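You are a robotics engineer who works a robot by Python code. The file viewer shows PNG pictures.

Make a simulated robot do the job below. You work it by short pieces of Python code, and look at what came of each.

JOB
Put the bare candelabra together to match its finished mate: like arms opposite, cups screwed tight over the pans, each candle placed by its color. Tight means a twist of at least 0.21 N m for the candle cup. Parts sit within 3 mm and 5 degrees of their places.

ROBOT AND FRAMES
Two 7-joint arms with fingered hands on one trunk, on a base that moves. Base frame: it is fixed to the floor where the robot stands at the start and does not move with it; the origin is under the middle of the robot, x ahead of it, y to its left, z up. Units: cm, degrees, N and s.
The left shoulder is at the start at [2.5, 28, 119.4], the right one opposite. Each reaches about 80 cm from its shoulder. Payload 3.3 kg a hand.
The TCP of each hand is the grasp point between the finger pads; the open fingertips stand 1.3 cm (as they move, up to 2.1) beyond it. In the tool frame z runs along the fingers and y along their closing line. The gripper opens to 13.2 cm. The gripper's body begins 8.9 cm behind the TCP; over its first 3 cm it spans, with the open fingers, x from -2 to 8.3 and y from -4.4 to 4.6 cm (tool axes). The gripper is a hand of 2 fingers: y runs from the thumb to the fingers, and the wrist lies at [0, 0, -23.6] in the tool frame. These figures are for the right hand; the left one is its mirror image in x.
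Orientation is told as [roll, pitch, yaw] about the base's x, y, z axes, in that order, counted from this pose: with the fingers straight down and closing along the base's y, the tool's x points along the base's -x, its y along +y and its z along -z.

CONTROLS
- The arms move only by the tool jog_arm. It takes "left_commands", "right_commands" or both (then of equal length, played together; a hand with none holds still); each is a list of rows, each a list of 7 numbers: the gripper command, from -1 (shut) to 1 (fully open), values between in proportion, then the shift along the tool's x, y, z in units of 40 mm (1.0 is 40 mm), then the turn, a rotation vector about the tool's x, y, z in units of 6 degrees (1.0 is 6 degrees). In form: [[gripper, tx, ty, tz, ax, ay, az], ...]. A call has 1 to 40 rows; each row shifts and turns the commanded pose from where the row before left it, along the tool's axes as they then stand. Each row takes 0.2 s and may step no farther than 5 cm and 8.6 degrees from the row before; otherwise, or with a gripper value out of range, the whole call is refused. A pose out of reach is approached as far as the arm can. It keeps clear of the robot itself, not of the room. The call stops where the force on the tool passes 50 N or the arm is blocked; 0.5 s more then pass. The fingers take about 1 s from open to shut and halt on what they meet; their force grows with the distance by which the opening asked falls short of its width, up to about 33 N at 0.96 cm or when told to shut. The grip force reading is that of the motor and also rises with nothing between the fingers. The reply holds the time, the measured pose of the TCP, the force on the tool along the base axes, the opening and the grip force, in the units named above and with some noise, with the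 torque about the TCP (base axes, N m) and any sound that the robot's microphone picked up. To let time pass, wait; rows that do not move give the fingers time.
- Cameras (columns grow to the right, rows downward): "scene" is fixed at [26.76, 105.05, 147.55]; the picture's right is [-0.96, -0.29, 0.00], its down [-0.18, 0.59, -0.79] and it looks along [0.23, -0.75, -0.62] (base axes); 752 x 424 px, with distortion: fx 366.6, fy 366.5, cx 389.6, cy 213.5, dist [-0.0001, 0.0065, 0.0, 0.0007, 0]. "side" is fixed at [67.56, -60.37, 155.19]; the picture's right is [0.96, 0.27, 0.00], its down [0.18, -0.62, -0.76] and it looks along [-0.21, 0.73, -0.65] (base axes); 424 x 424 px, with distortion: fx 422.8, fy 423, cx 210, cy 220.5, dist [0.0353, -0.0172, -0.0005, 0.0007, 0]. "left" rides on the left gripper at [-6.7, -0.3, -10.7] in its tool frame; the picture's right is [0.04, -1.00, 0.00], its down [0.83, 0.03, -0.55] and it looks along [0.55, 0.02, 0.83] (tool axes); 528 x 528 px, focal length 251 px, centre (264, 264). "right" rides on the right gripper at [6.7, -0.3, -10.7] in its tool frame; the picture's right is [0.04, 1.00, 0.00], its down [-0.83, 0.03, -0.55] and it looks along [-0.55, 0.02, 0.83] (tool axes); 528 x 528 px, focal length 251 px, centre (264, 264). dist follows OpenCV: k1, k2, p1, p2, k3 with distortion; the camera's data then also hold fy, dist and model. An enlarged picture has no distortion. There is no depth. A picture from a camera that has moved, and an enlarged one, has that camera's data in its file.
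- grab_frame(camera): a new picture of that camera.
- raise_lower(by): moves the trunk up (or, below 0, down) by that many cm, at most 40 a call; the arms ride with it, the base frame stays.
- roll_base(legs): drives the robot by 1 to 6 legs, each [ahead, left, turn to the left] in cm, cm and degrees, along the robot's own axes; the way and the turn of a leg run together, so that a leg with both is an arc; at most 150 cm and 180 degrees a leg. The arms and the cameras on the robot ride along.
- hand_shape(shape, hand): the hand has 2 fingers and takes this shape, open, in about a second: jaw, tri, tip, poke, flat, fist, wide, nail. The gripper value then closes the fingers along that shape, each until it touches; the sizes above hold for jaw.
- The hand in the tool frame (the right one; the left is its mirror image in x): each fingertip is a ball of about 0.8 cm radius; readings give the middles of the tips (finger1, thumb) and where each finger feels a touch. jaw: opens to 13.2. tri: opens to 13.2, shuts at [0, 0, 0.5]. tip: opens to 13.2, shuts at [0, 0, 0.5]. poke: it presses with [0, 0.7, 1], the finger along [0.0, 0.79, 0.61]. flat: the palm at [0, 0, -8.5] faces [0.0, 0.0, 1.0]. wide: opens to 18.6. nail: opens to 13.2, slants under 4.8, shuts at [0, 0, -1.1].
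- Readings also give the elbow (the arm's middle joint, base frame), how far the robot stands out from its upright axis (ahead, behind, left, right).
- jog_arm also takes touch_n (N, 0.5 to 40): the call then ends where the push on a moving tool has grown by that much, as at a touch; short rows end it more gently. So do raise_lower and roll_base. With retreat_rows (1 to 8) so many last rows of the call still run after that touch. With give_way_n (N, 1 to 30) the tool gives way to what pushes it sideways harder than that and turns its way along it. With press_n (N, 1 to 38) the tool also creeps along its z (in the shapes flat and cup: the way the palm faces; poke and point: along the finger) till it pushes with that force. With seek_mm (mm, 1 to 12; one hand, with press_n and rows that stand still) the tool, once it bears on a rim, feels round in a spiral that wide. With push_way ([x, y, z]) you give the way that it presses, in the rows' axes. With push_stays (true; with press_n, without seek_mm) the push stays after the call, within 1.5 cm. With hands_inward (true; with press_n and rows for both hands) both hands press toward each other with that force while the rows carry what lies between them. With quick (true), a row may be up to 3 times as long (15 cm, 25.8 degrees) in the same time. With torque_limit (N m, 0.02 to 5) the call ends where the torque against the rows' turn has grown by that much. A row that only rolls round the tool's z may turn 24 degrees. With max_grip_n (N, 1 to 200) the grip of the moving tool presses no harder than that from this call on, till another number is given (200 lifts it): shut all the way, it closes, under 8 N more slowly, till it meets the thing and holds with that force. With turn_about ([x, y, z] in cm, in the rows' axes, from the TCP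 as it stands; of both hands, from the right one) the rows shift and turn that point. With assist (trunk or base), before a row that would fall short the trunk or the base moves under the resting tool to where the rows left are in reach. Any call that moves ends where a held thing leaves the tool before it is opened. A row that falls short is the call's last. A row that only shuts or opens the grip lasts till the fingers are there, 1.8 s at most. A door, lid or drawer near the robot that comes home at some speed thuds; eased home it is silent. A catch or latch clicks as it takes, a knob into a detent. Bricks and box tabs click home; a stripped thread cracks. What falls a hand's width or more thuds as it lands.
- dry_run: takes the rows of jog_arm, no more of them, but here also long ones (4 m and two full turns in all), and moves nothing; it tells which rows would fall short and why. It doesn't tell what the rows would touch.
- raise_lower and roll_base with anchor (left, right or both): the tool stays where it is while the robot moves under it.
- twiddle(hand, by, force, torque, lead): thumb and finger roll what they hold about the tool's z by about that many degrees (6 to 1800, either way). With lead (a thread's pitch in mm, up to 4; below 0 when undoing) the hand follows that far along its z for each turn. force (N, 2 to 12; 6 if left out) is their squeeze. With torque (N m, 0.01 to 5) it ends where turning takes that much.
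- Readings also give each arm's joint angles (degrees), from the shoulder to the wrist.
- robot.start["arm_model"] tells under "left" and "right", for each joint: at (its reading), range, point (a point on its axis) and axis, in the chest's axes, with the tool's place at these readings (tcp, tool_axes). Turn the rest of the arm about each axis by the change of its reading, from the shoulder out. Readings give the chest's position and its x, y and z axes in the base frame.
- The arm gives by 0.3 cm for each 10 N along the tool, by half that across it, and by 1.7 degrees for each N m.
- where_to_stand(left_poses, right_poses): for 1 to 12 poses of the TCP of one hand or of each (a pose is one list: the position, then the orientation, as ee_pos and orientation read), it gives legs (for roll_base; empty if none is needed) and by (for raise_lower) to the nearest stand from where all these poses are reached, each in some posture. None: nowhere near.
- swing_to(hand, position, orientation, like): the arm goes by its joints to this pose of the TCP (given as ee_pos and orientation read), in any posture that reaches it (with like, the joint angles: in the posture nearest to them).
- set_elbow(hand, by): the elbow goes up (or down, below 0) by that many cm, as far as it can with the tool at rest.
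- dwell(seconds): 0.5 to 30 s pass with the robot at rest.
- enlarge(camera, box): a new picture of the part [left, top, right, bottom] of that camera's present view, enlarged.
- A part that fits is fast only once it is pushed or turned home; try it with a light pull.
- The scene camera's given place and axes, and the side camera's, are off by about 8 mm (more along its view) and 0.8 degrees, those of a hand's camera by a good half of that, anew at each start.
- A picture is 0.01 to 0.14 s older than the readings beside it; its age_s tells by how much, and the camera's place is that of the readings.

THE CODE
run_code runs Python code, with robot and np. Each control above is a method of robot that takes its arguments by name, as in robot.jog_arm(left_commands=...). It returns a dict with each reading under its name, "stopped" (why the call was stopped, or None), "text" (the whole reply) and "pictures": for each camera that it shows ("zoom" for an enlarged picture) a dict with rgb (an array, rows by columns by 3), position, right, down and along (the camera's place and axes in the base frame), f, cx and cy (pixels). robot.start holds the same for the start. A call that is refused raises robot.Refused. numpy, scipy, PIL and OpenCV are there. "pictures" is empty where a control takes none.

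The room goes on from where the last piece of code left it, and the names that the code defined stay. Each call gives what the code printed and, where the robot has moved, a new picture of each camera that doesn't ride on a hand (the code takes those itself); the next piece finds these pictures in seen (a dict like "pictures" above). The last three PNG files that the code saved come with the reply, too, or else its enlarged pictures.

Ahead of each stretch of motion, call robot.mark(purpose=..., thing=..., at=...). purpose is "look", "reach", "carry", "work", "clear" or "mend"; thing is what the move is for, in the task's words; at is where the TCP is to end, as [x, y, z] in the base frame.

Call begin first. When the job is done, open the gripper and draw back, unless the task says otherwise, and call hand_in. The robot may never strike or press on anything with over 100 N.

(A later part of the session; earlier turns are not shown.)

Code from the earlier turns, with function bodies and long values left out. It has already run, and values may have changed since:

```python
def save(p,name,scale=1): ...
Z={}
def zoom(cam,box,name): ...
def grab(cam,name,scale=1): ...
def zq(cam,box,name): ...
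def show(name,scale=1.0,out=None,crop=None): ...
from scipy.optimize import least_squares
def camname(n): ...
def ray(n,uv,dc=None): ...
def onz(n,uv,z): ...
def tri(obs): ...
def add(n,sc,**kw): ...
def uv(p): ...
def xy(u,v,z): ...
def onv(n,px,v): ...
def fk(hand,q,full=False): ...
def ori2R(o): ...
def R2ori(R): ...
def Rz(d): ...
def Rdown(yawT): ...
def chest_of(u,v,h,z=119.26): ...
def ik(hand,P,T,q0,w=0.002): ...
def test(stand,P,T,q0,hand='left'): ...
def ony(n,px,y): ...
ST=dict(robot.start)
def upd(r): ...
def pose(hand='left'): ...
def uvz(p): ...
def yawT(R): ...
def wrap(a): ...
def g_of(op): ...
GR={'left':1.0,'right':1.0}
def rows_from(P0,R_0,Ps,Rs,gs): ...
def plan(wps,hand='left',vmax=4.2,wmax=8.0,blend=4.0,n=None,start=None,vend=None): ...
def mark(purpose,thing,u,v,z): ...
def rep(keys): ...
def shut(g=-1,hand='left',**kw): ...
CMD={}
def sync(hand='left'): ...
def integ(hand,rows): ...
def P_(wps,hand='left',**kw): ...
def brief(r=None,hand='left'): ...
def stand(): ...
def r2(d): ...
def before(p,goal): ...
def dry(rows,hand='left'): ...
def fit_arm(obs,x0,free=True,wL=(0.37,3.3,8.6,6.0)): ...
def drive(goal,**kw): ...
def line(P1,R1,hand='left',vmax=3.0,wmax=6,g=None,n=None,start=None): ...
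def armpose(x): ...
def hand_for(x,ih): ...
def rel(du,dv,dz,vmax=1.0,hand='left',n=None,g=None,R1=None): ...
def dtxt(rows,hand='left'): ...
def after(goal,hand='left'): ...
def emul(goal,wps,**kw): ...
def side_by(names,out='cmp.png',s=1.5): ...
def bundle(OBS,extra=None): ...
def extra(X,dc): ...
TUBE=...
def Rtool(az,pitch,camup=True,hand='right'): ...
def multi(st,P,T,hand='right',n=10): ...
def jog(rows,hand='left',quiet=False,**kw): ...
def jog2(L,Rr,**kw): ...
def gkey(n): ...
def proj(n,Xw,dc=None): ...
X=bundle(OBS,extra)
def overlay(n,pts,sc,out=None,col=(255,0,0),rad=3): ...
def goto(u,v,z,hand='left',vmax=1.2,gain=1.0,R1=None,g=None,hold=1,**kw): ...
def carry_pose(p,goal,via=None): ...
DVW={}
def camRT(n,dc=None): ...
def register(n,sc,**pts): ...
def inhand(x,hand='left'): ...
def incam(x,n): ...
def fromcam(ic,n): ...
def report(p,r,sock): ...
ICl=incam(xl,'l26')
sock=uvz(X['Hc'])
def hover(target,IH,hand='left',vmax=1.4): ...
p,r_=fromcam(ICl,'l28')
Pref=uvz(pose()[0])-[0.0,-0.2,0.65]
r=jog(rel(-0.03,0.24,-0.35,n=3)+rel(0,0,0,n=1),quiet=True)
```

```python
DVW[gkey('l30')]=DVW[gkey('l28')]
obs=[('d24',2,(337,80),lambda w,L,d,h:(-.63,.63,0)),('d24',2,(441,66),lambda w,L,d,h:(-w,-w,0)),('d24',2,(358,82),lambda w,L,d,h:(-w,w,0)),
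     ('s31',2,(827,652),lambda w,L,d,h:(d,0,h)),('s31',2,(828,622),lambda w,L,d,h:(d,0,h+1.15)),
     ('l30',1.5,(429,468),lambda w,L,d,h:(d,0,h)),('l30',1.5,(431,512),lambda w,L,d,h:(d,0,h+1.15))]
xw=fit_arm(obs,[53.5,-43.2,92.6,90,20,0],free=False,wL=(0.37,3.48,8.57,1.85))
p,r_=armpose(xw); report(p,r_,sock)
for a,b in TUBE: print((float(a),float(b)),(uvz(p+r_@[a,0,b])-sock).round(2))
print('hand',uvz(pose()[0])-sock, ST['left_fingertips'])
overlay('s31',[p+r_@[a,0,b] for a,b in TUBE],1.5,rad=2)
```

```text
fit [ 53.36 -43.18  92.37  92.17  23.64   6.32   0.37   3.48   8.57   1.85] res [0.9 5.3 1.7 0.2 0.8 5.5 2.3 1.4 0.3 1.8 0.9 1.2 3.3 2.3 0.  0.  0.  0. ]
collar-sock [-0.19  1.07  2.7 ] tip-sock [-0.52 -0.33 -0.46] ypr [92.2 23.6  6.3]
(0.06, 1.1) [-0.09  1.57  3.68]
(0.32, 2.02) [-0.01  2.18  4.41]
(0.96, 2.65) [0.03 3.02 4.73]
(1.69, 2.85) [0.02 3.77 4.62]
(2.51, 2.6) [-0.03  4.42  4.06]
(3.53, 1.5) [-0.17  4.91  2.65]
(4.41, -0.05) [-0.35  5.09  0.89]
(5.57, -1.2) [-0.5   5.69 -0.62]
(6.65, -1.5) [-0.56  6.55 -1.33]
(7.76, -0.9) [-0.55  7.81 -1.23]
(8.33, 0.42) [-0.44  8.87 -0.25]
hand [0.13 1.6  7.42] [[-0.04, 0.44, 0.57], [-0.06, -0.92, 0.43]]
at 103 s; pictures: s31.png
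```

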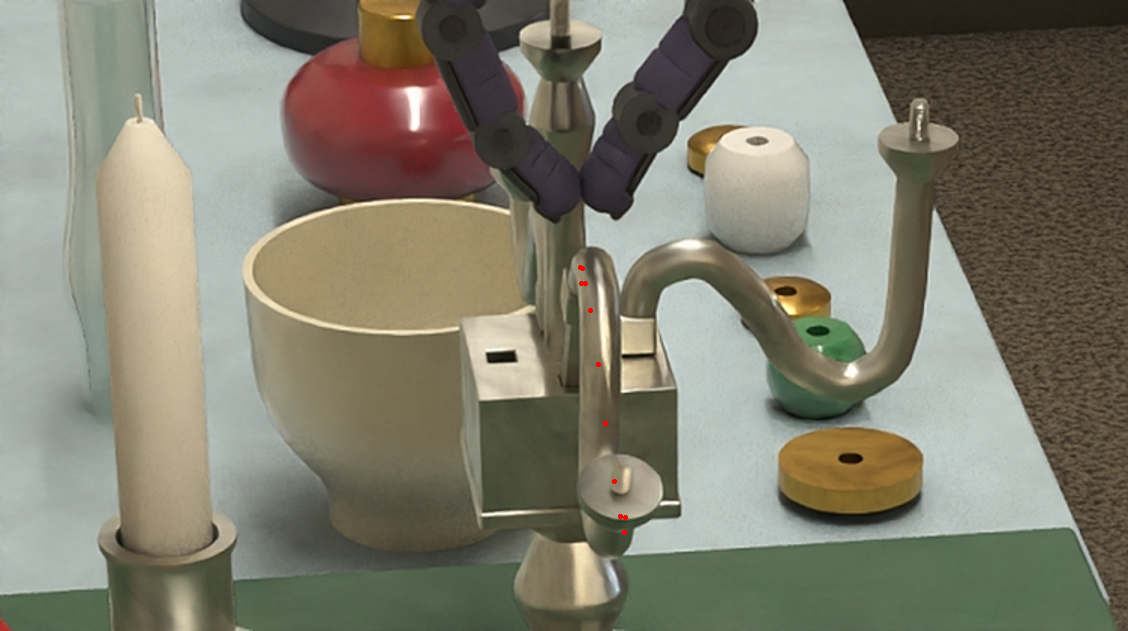

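```python
def fw(x):
    p,r=armpose(x); w,L,d,h=0.37,3.48,8.57,1.85
    res=[(proj(n,p+r@np.array(loc(w,L,d,h)))-np.array(px)/sc)*(0.4 if n=='d24' else 1) for n,sc,px,loc in obs]
    res.append([(uvz(p+r@[0,0,-L])-sock)[0]*40]); res.append([(proj('s31',p+r@[2.2,0,2.75])[0]-797/2)])
    return np.concatenate(res)
s_=least_squares(fw,xw[:6]); xw=s_.x; print(xw.round(2),np.abs(s_.fun).round(1))
p,r_=armpose(xw); report(p,r_,sock)
for a,b in TUBE[2:7]: print((float(a),float(b)),(uvz(p+r_@[a,0,b])-sock).round(2))
mark('mend','low arm',sock[0],sock[1]+3.1,sock[2]+3.9)
sync(); CMD['left']=(CMD['left'][0]+xy(0.04,-0.05,-0.06),CMD['left'][1])
ul=(uvz(p+r_@[2.5,0,2.6])-sock)[0]+0.07
S_=lambda du,dv,dz:(sock[0]+du,sock[1]+dv,sock[2]+dz)
r=jog(P_([(*S_(ul,6.0,7.6),-90,g_of(0.1)),(*S_(ul,6.2,5.4),-90)],vmax=1.2,blend=1.2)+[[g_of(0.1),0,0,0,0,0,0]])
print(uvz(pose()[0])-sock,ST['left_fingertips'])
zq('scene',[340,85,420,135],'s32'); show('s32',1.5)
zq('left',[190,130,340,380],'l32'); show('l32',1.5)
```

```text
[ 53.39 -43.16  92.38  89.94  23.78  -2.47] [0.4 3.1 1.1 1.6 0.1 1.9 0.4 1.6 2.1 1.8 1.1 1.4 1.5 1.9 0.4 0.1]
collar-sock [-0.16  1.09  2.72] tip-sock [-0.01 -0.31 -0.47] ypr [89.9 23.8 -2.5]
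(0.96, 2.65) [-0.27  3.03  4.75]
(1.69, 2.85) [-0.28  3.78  4.64]
(2.51, 2.6) [-0.27  4.43  4.08]
(3.53, 1.5) [-0.22  4.92  2.66]
(4.41, -0.05) [-0.15  5.1   0.89]
t=104.7 stop=None uvz=[ 53.35 -37.87  95.02] cmd=[ 53.35 -38.05  95.06] yaw=-90.1 tilt=[-0.2  0.2] F=[-0.5  0.2  0.4] Tq=[-0.02 -0.01  0.  ] op=0.0 gf=32.7 q=[ 125.   32. -120.  125.  -65.   17. -140.] elb=[ 59. -19. 133.] base=[ 12.85 -34.23 -40.4 ]
[-0.2   6.38  5.36] [[-0.04, 0.37, 0.5], [0.03, -0.57, 0.22]]
at 105 s; pictures: scene, side, s32.png, l32.png
```

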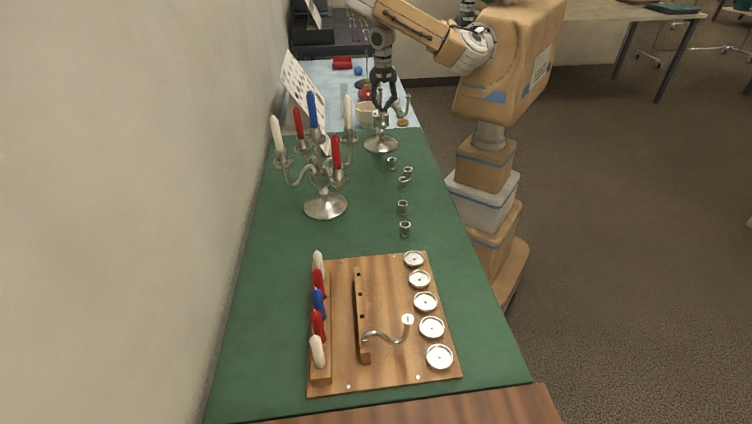

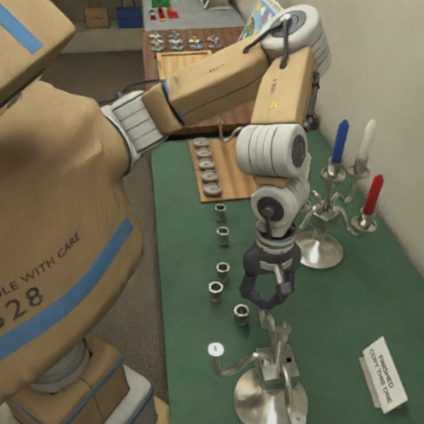

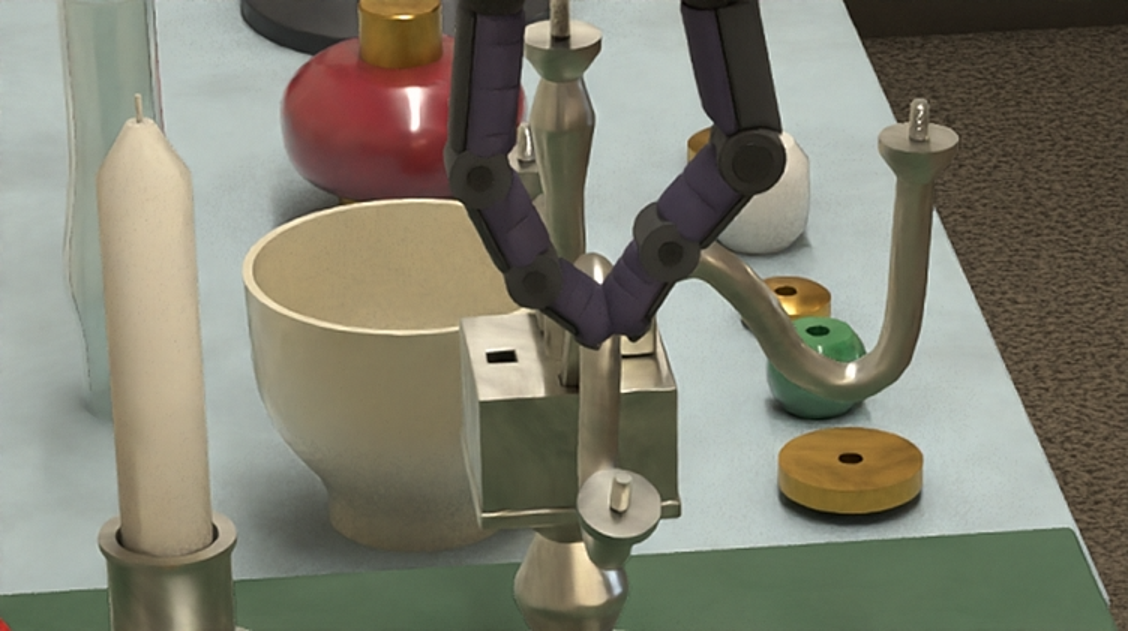

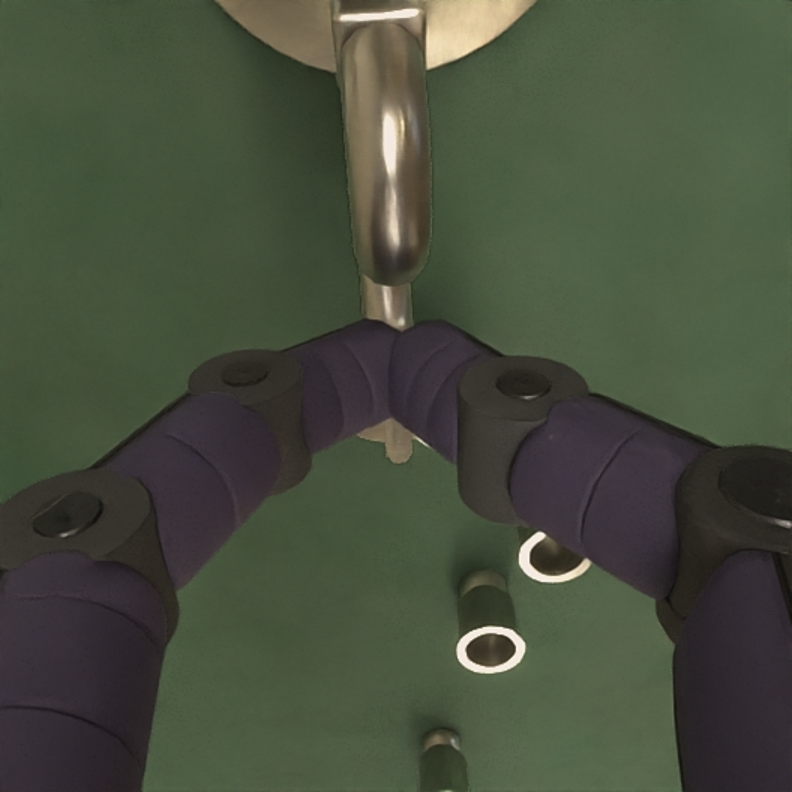

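```python
rows=P_([(*S_(ul,5.45,5.2),-90),(*S_(ul+0.1,4.15,5.55),-90),(*S_(ul+0.17,3.65,5.35),-90),(*S_(ul+0.17,3.45,4.9),-90)],vmax=0.4,blend=0.3)
r=jog(rows,touch_n=5)
print(uvz(pose()[0])-sock)
zq('scene',[340,85,420,135],'s33'); show('s33',1.5)
zq('side',[225,290,325,390],'d26'); show('d26',2)
```

```text
t=106.3 stop=stopped in row 5 (left hand): the force on the tool changed by as much as was asked; the commanded pose now lies on the row's line, as far along as the tool got uvz=[ 53.34 -38.72  94.95] cmd=[ 53.35 -38.71  94.92] yaw=-90.1 tilt=[-0.2  0.2] F=[-0.   1.4  1.5] Tq=[ 0.01  0.01 -0.01] op=0.0 gf=32.8 q=[ 124.   31. -120.  123.  -65.   17. -141.] elb=[ 59. -20. 133.] base=[ 12.85 -34.23 -40.4 ]
   | stopped in row 5 (left hand): the force on the tool changed by as much as was asked; the commanded pose now lies on the row's line, as far along as the tool got
[-0.21  5.53  5.29]
at 106 s; pictures: scene, side, s33.png, d26.png
```

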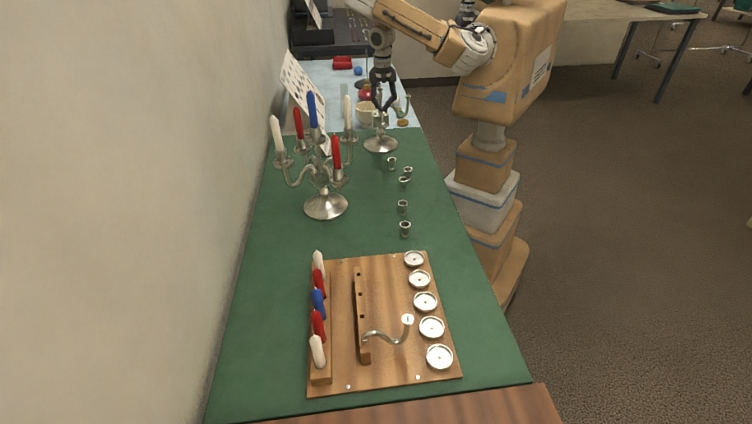

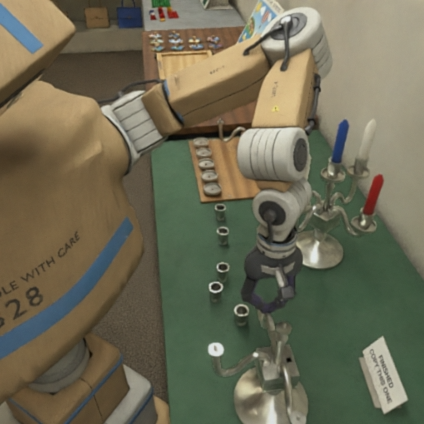

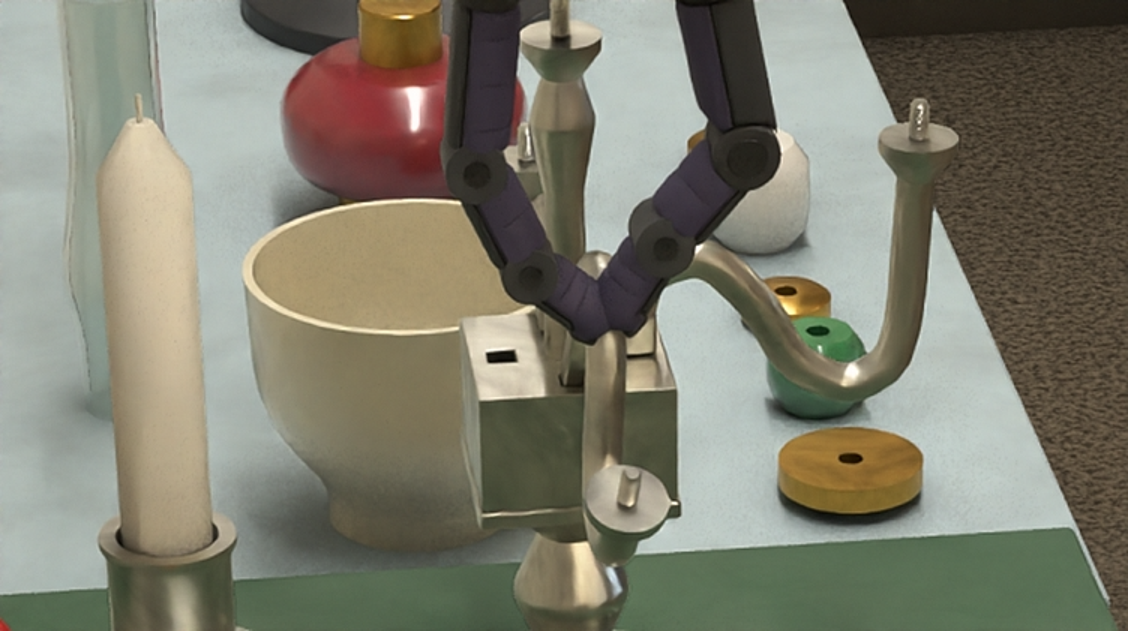

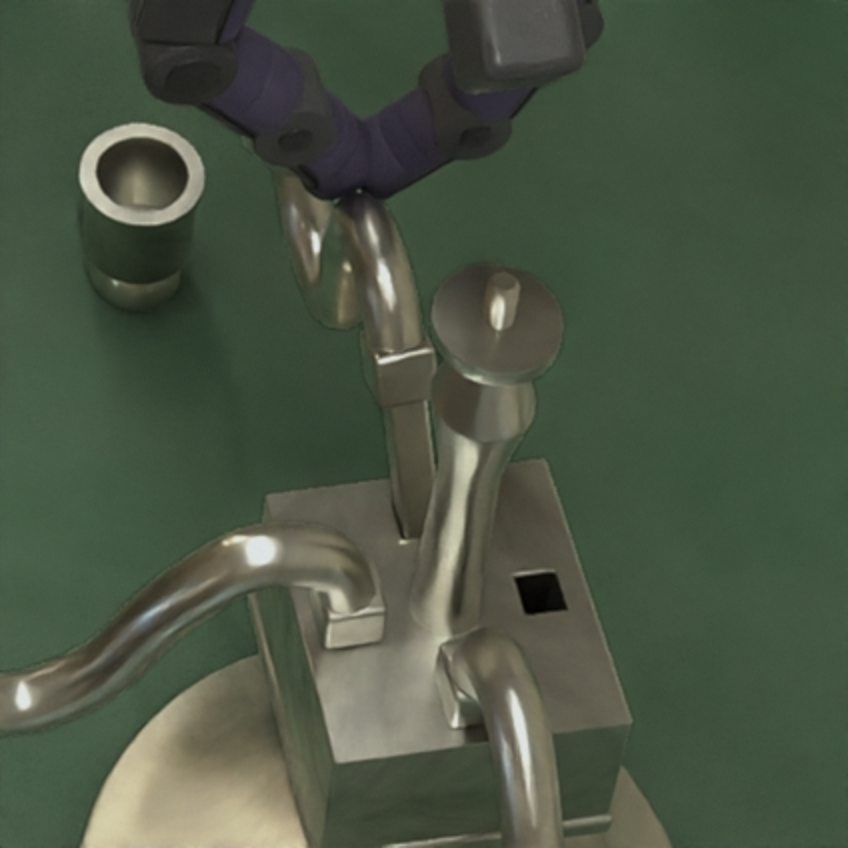

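```python
zq('left',[170,40,360,300],'l33'); show('l33',2)
zq('side',[255,335,295,375],'d27'); show('d27',2)
print(ST['left_fingertips'])
```

```text
[[-0.04, 0.37, 0.5], [0.03, -0.57, 0.22]]
at 106 s; pictures: l33.png, d27.png
```

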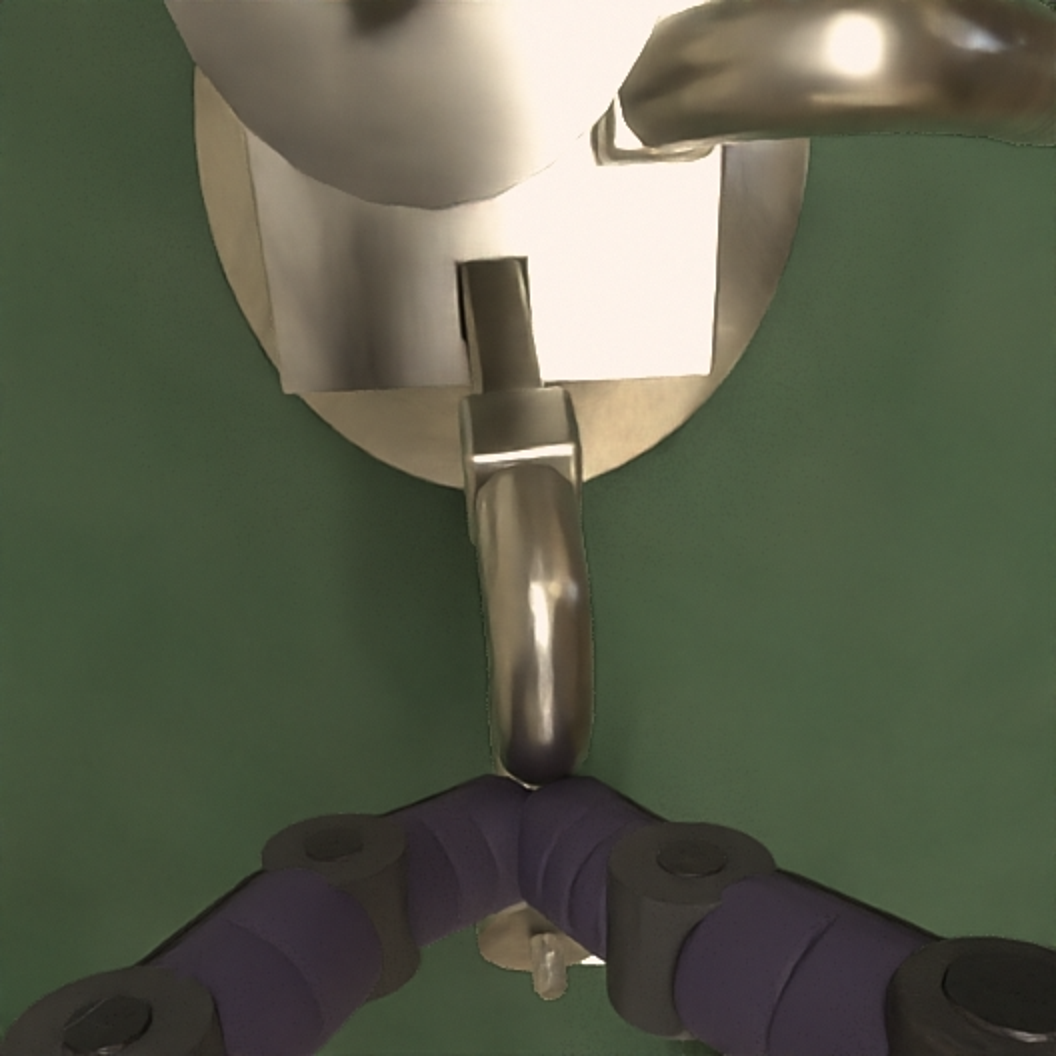

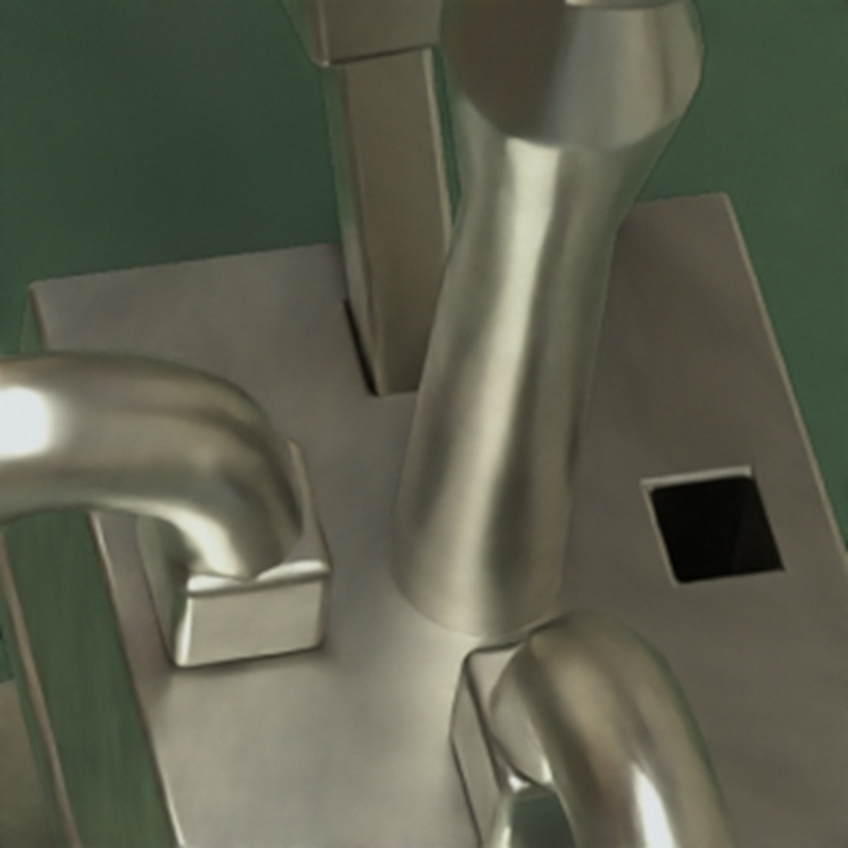

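```python
X['Hc_in']=xy(sock[0],sock[1]-0.45,sock[2])
register('l33',2,H0d=(283,393),H0c=(710,374),Hc_in=(492,259))
obs=[('l33',2,(517,391),lambda w,L,d,h:(-.63,0,0)),('l33',2,(522,455),lambda w,L,d,h:(-.63,0,.95)),('l33',2,(549,992),lambda w,L,d,h:(d,0,h+1.15)),
     ('d27',2,(386,56),lambda w,L,d,h:(-.63,0,0)),('d26',2,(404,352),lambda w,L,d,h:(-.63,0,.95)),
     ('s33',1.5,(627,500),lambda w,L,d,h:(d,0,h)),('s33',1.5,(630,471),lambda w,L,d,h:(d,0,h+1.15))]
def fw(x):
    p,r=armpose(x); w,L,d,h=0.37,3.48,8.57,1.85
    res=[(proj(n,p+r@np.array(loc(w,L,d,h)))-np.array(px)/sc)*(0.5 if n=='d27' else 1) for n,sc,px,loc in obs]
    res.append([(proj('l33',p+r@[-w,0,-3.3])[0]-494/2)]); res.append([(proj('l33',p+r@[2.2,0,2.75])[0]-543/2)])
    return np.concatenate(res)
s_=least_squares(fw,xw[:6]); xw=s_.x; print(xw.round(2),np.abs(s_.fun).round(1))
p,r_=armpose(xw); report(p,r_,sock)
for a,b in [(-.37,-3.48),(.37,-3.48),(1.69,2.85),(2.51,2.6),(3.0,2.17),(3.53,1.5),(4.41,-.05)]: print((a,b),(uvz(p+r_@[a,0,b])-sock).round(2))
print('view shift',uv(Z['l33']['_R']@DVW[gkey('l33')][:3]))
P,R=pose(); tip=P+R@[0,-0.1,0.36]; print('balls',uvz(tip)-sock, min(np.linalg.norm(p+r_@[a,0,np.interp(a,TUBE[:,0],TUBE[:,1])]-tip) for a in np.arange(1,4,.05)))
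```

```text
view shift uvz [-0.02 -0.04  0.03] [ 0.02  0.02 -0.  ] res [0.2 0.2 0.4 0.  0.6 0.2]
[ 53.25 -42.93  92.62  89.56  26.87  -4.22] [0.4 1.  0.9 3.4 0.  1.8 1.  4.  0.7 1.7 0.6 0.3 0.6 2.4 0.6 0.2]
collar-sock [-0.29  1.32  2.95] tip-sock [-0.05 -0.25 -0.14] ypr [89.6 26.9 -4.2]
(-0.37, -3.48) [-0.05 -0.58  0.03]
(0.37, -3.48) [-0.05  0.08 -0.31]
(1.69, 2.85) [-0.48  4.11  4.73]
(2.51, 2.6) [-0.46  4.73  4.13]
(3.0, 2.17) [-0.42  4.97  3.53]
(3.53, 1.5) [-0.37  5.14  2.69]
(4.41, -0.05) [-0.26  5.23  0.92]
view shift [-0.02 -0.04  0.03]
balls [-0.31  5.53  4.93] 1.140438336728588
at 106 s; pictures: none, as the robot has not moved
```

```python
def way(du,dv,dz,hand='left'):
    w_=CMD[hand][1].T@xy(du,dv,dz); return [float(a) for a in w_/np.linalg.norm(w_)]
P,R=CMD['left']; n=8
rows=rows_from(P,R,[P+xy(0.15,-1.15,1.1)*(i+1)/n for i in range(n)],[R]*n,[GR['left']]*n)
r=jog(rows,press_n=3,push_way=way(0,-0.7,-0.71))
print(uvz(pose()[0])-sock)
zq('left',[170,40,360,300],'l34'); show('l34',1.5)
zq('scene',[340,85,420,135],'s34'); show('s34',1.5)
```

```text
t=108.4 stop=None uvz=[ 53.54 -39.77  95.92] cmd=[ 53.54 -39.77  95.92] yaw=-90.1 tilt=[-0.2  0.2] F=[0.3 1.1 0.7] Tq=[ 0.01 -0.    0.01] op=0.0 gf=9.7 q=[ 125.   29. -119.  120.  -66.   19. -141.] elb=[ 59. -20. 133.] base=[ 12.85 -34.23 -40.4 ]
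[-0.01  4.48  6.26]
at 108 s; pictures: scene, side, l34.png, s34.png
```

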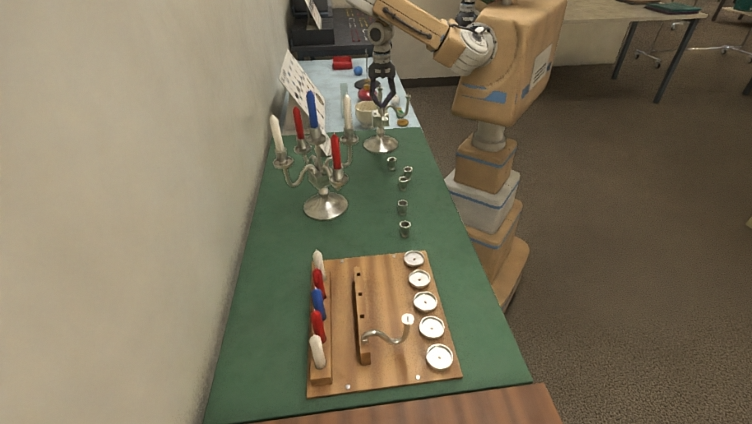

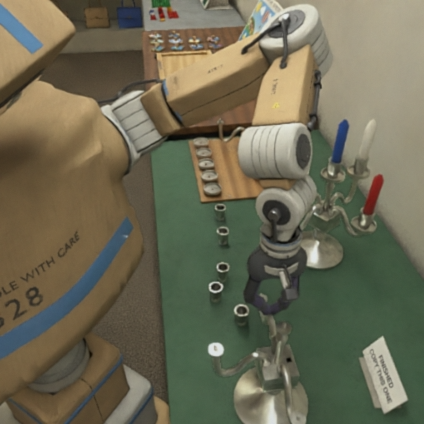

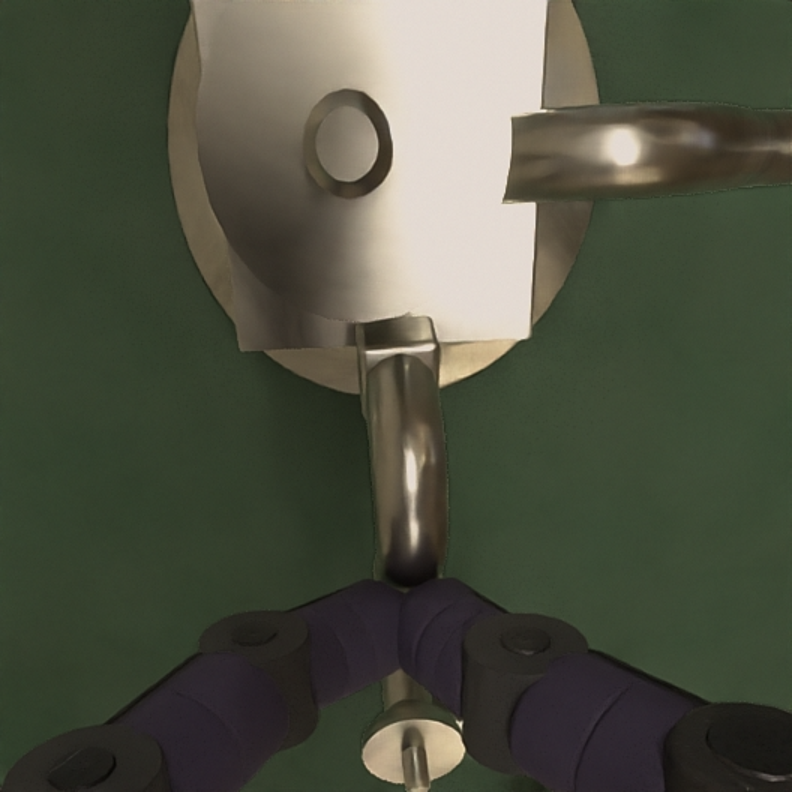

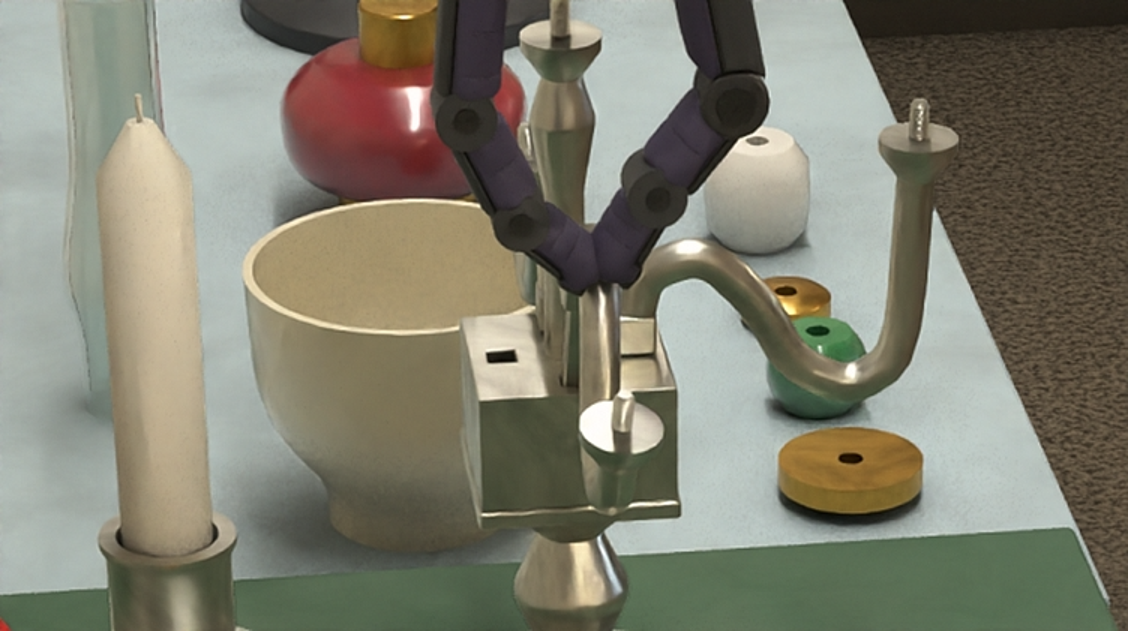

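```python
P,R=CMD['left']; n=8
rows=rows_from(P,R,[P+xy(0.0,-1.0,0.45)*(i+1)/n for i in range(n)],[R]*n,[GR['left']]*n)
r=jog(rows,press_n=3,push_way=way(0,-0.2,-0.98))
print(uvz(pose()[0])-sock)
zq('scene',[340,85,420,135],'s35'); show('s35',1.5)
zq('side',[225,290,325,390],'d28'); show('d28',2)
```

```text
t=110.5 stop=None uvz=[ 53.56 -41.05  96.16] cmd=[ 53.56 -41.05  96.16] yaw=-90.1 tilt=[-0.2  0.2] F=[0.3 1.5 1.2] Tq=[ 0.03 -0.03  0.  ] op=0.0 gf=5.9 q=[ 125.   27. -118.  118.  -66.   20. -142.] elb=[ 58. -21. 133.] base=[ 12.85 -34.23 -40.4 ]
[0.01 3.2  6.5 ]
at 110 s; pictures: scene, side, s35.png, d28.png
```

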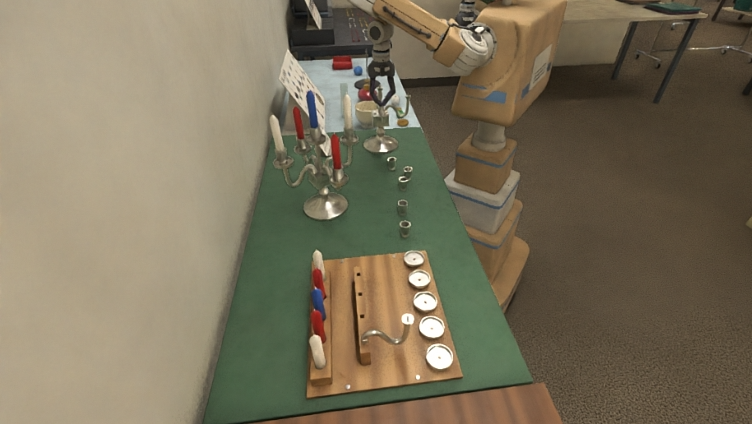

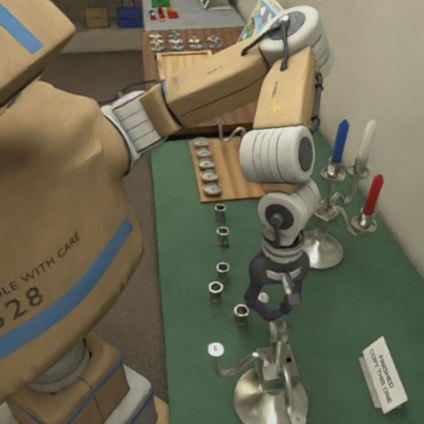

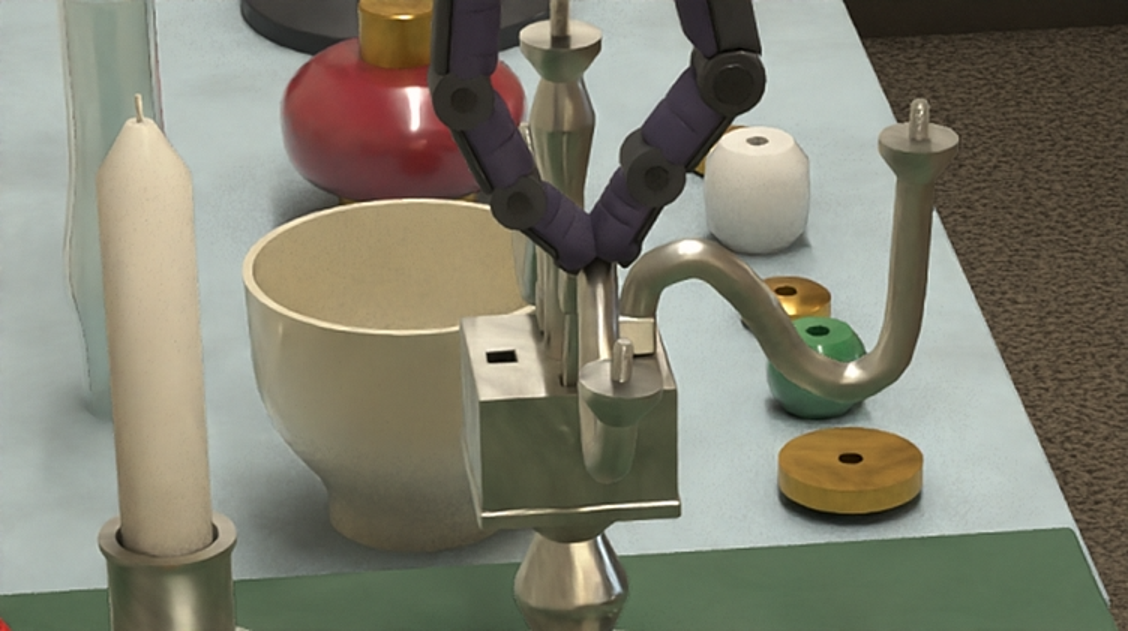

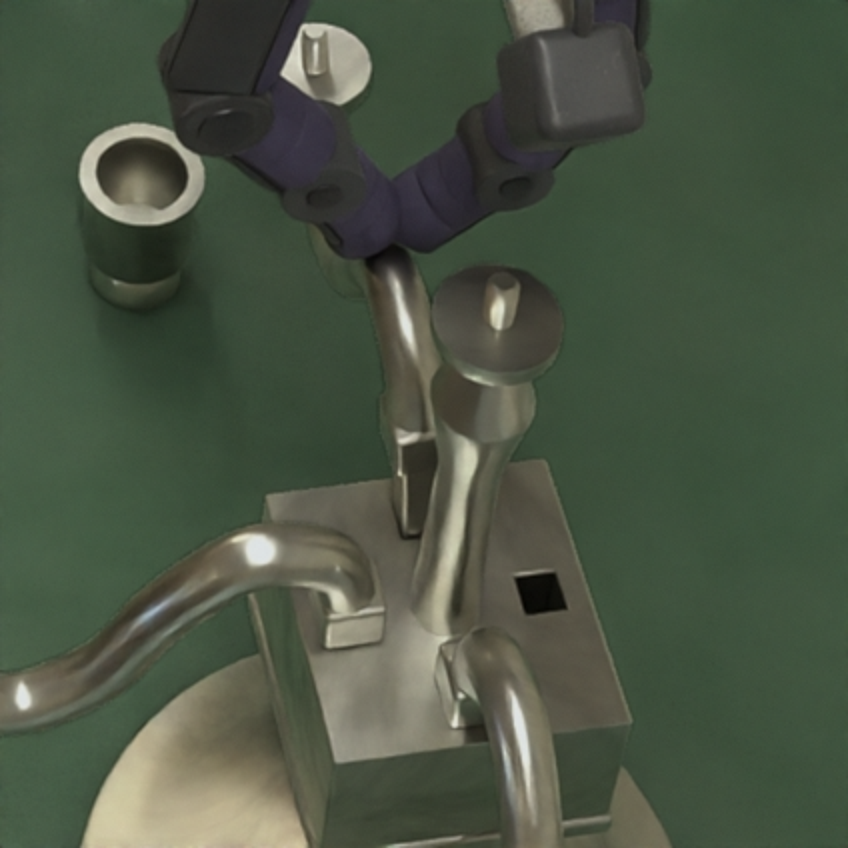

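```python
obs=[('d28',2,(399,475),lambda w,L,d,h:(-.63,.63,0)),('d28',2,(399,436),lambda w,L,d,h:(-.63,.63,.95)),('d28',2,(313,34),lambda w,L,d,h:(d,0,h+1.15)),('d28',2,(316,67),lambda w,L,d,h:(d,0,h)),
     ('s35',1.5,(621,376),lambda w,L,d,h:(d,0,h)),('s35',1.5,(623,343),lambda w,L,d,h:(d,0,h+1.15))]
def fw(x):
    p,r=armpose(x); w,L,d,h=0.37,3.48,8.57,1.85
    res=[(proj(n,p+r@np.array(loc(w,L,d,h)))-np.array(px)/sc) for n,sc,px,loc in obs]
    res.append((uvz(p+r@[0,0,-3.0])-sock)[:2]*20)
    return np.concatenate(res)
s_=least_squares(fw,xw[:6]); xw=s_.x; print(xw.round(2),np.abs(s_.fun).round(1)); p,r_=armpose(xw); report(p,r_,sock)
dv=-np.radians(xw[4]-1.0)*5.5
print(dv)
mark('work','low arm',sock[0],sock[1]+3.0,sock[2]+3.85)
P,R=CMD['left']; Pm=P+xy(0.03,dv*0.7,-0.9)
rows=line(Pm,R,vmax=0.3)+line(P+xy(0.05,dv,-2.9),R,vmax=0.4,start=(Pm,R))
r=jog(rows,touch_n=5); print(uvz(pose()[0])-sock)
zq('scene',[340,85,420,135],'s36'); show('s36',1.5)
zq('side',[225,290,325,390],'d29'); show('d29',2)
```

```text
[ 53.36 -44.14  92.34  90.58   4.14  -3.55] [0.1 1.6 0.3 3.1 0.9 2.7 0.6 0.8 0.2 2.3 0.5 0.9 0.1 2.2]
collar-sock [-0.18  0.1   2.68] tip-sock [ 0.03 -0.14 -0.79] ypr [90.6  4.1 -3.6]
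-0.30120502602969335
t=111.7 stop=stopped in row 3 (left hand): the force on the tool changed by as much as was asked; the commanded pose now lies on the row's line, as far along as the tool got uvz=[ 53.53 -40.87  96.1 ] cmd=[ 53.56 -41.06  96.14] yaw=-90.1 tilt=[-0.2  0.2] F=[1.4 1.4 1.9] Tq=[-0.01 -0.04 -0.01] op=0.0 gf=15.2 q=[ 125.   27. -118.  118.  -66.   20. -142.] elb=[ 58. -21. 133.] base=[ 12.85 -34.23 -40.4 ]
   | stopped in row 3 (left hand): the force on the tool changed by as much as was asked; the commanded pose now lies on the row's line, as far along as the tool got
[-0.01  3.38  6.44]
at 112 s; pictures: scene, side, s36.png, d29.png
```

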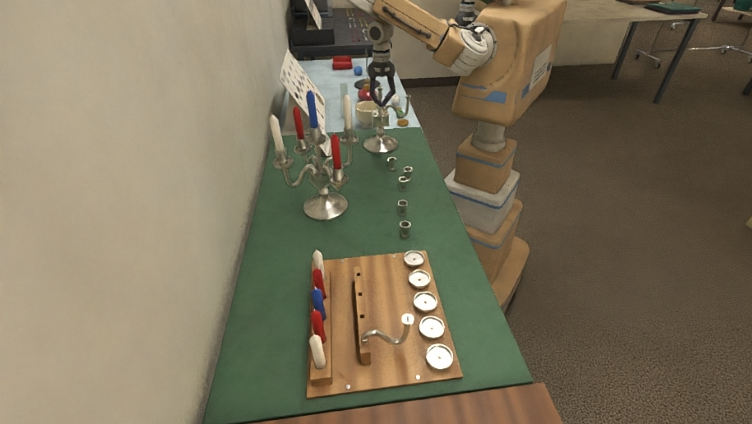

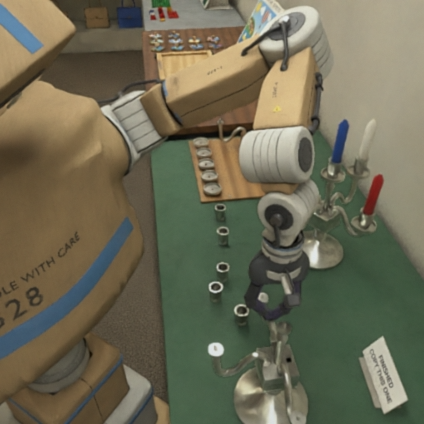

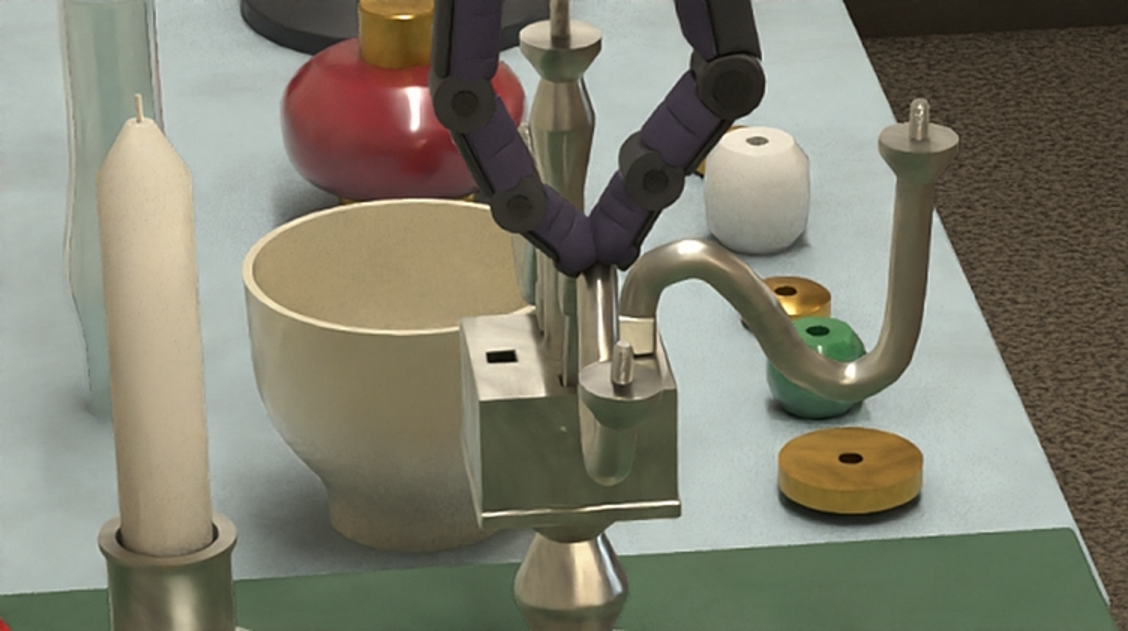

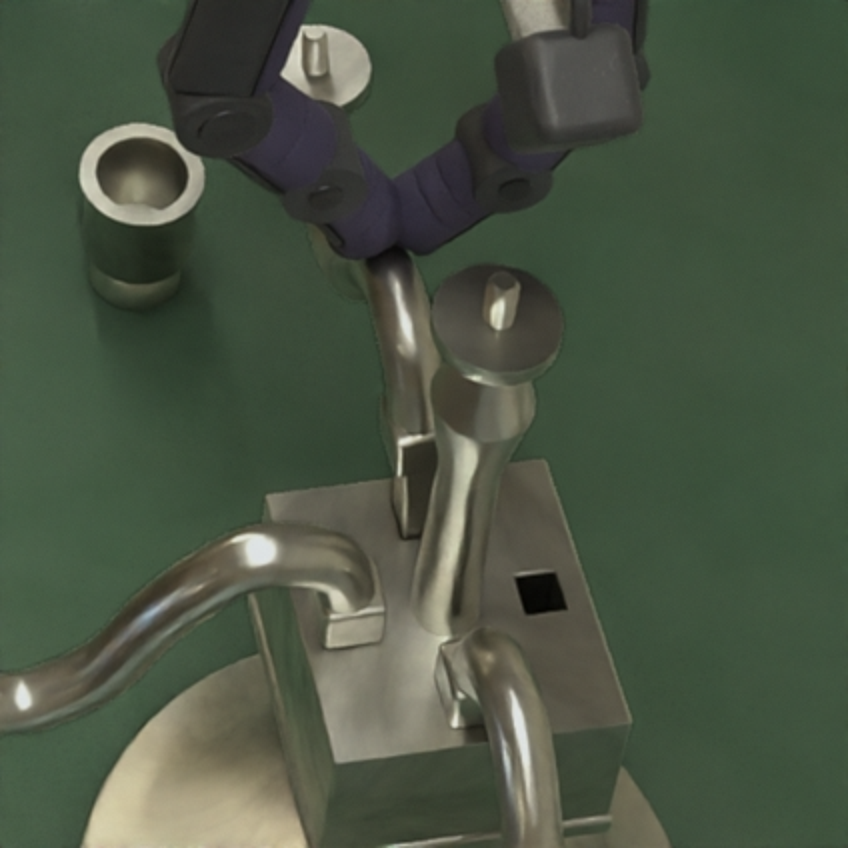

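```python
P,R=CMD['left']; n=7
rows=rows_from(P,R,[P+xy(0.25,-0.45,0)*min(1,(i+1)/5) for i in range(n)],[R]*n,[GR['left']]*n)
r=jog(rows,press_n=3,push_way=way(0,0,-1))
print(uvz(pose()[0])-sock,ST['left_fingertips'])
zq('scene',[340,85,420,135],'s37'); show('s37',1.5)
zq('side',[225,290,325,390],'d30'); show('d30',2)
```

```text
t=113.6 stop=None uvz=[ 53.85 -41.31  95.98] cmd=[ 53.85 -41.31  95.98] yaw=-90.1 tilt=[-0.2  0.2] F=[-0.1 -0.4 -0.2] Tq=[-0.02 -0.02  0.02] op=0.0 gf=7.4 q=[ 124.   26. -118.  117.  -66.   20. -142.] elb=[ 58. -22. 133.] base=[ 12.85 -34.23 -40.4 ]
   | left_mean force: [0.14, 0.62, 0.7] | right_mean force: [0.05, 0.11, -0.62]
[0.3  2.93 6.32] [[0.01, 0.43, 0.57], [-0.02, -0.8, 0.51]]
at 114 s; pictures: scene, side, s37.png, d30.png
```

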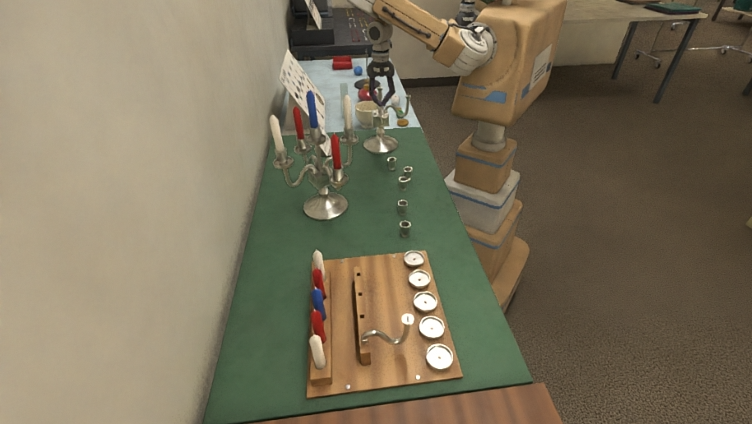

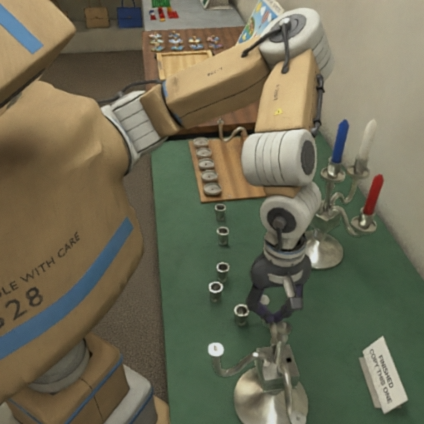

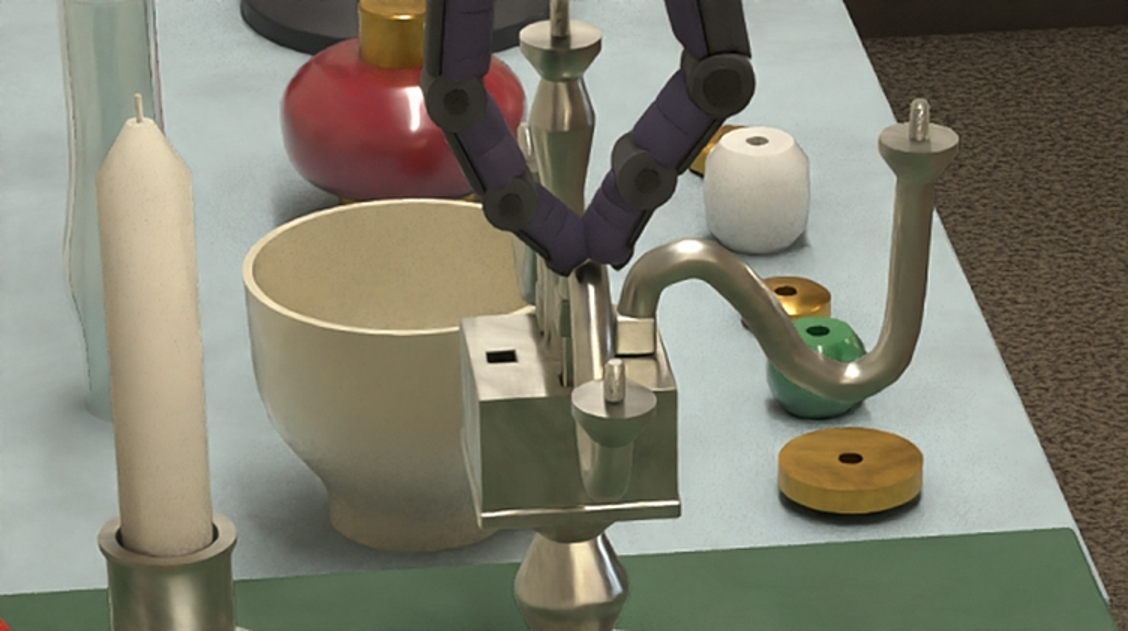

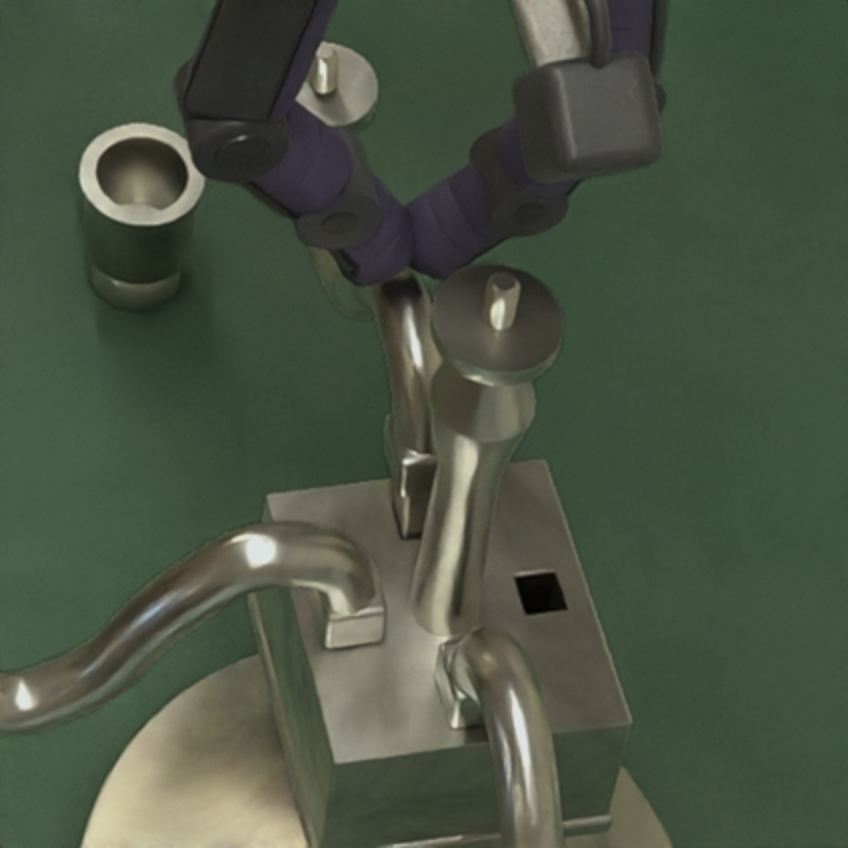

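```python
P,R=CMD['left']; n=16
rows=rows_from(P,R,[P+xy(-0.1,-0.35,-0.8)*min(1,(i+1)/10) for i in range(n)],[R]*n,[GR['left']]*n)
r=jog(rows,press_n=4,push_way=way(0,0,-1))
print(uvz(pose()[0])-sock)
zq('scene',[340,85,420,135],'s38'); show('s38',1.5)
zq('side',[225,290,325,390],'d31'); show('d31',2)
```

```text
t=117.3 stop=None uvz=[ 53.67 -41.73  95.42] cmd=[ 53.67 -41.73  95.42] yaw=-90.0 tilt=[-0.1  0.2] F=[2.9 1.3 1.5] Tq=[ 0.03 -0.03  0.01] op=0.0 gf=5.2 q=[ 123.   26. -118.  116.  -65.   19. -142.] elb=[ 58. -22. 133.] base=[ 12.85 -34.23 -40.4 ]
   | left_mean force: [1.62, 3.33, 3.61] | right_mean force: [-0.13, -0.06, -0.01]
[0.12 2.52 5.76]
at 117 s; pictures: scene, side, s38.png, d31.png
```

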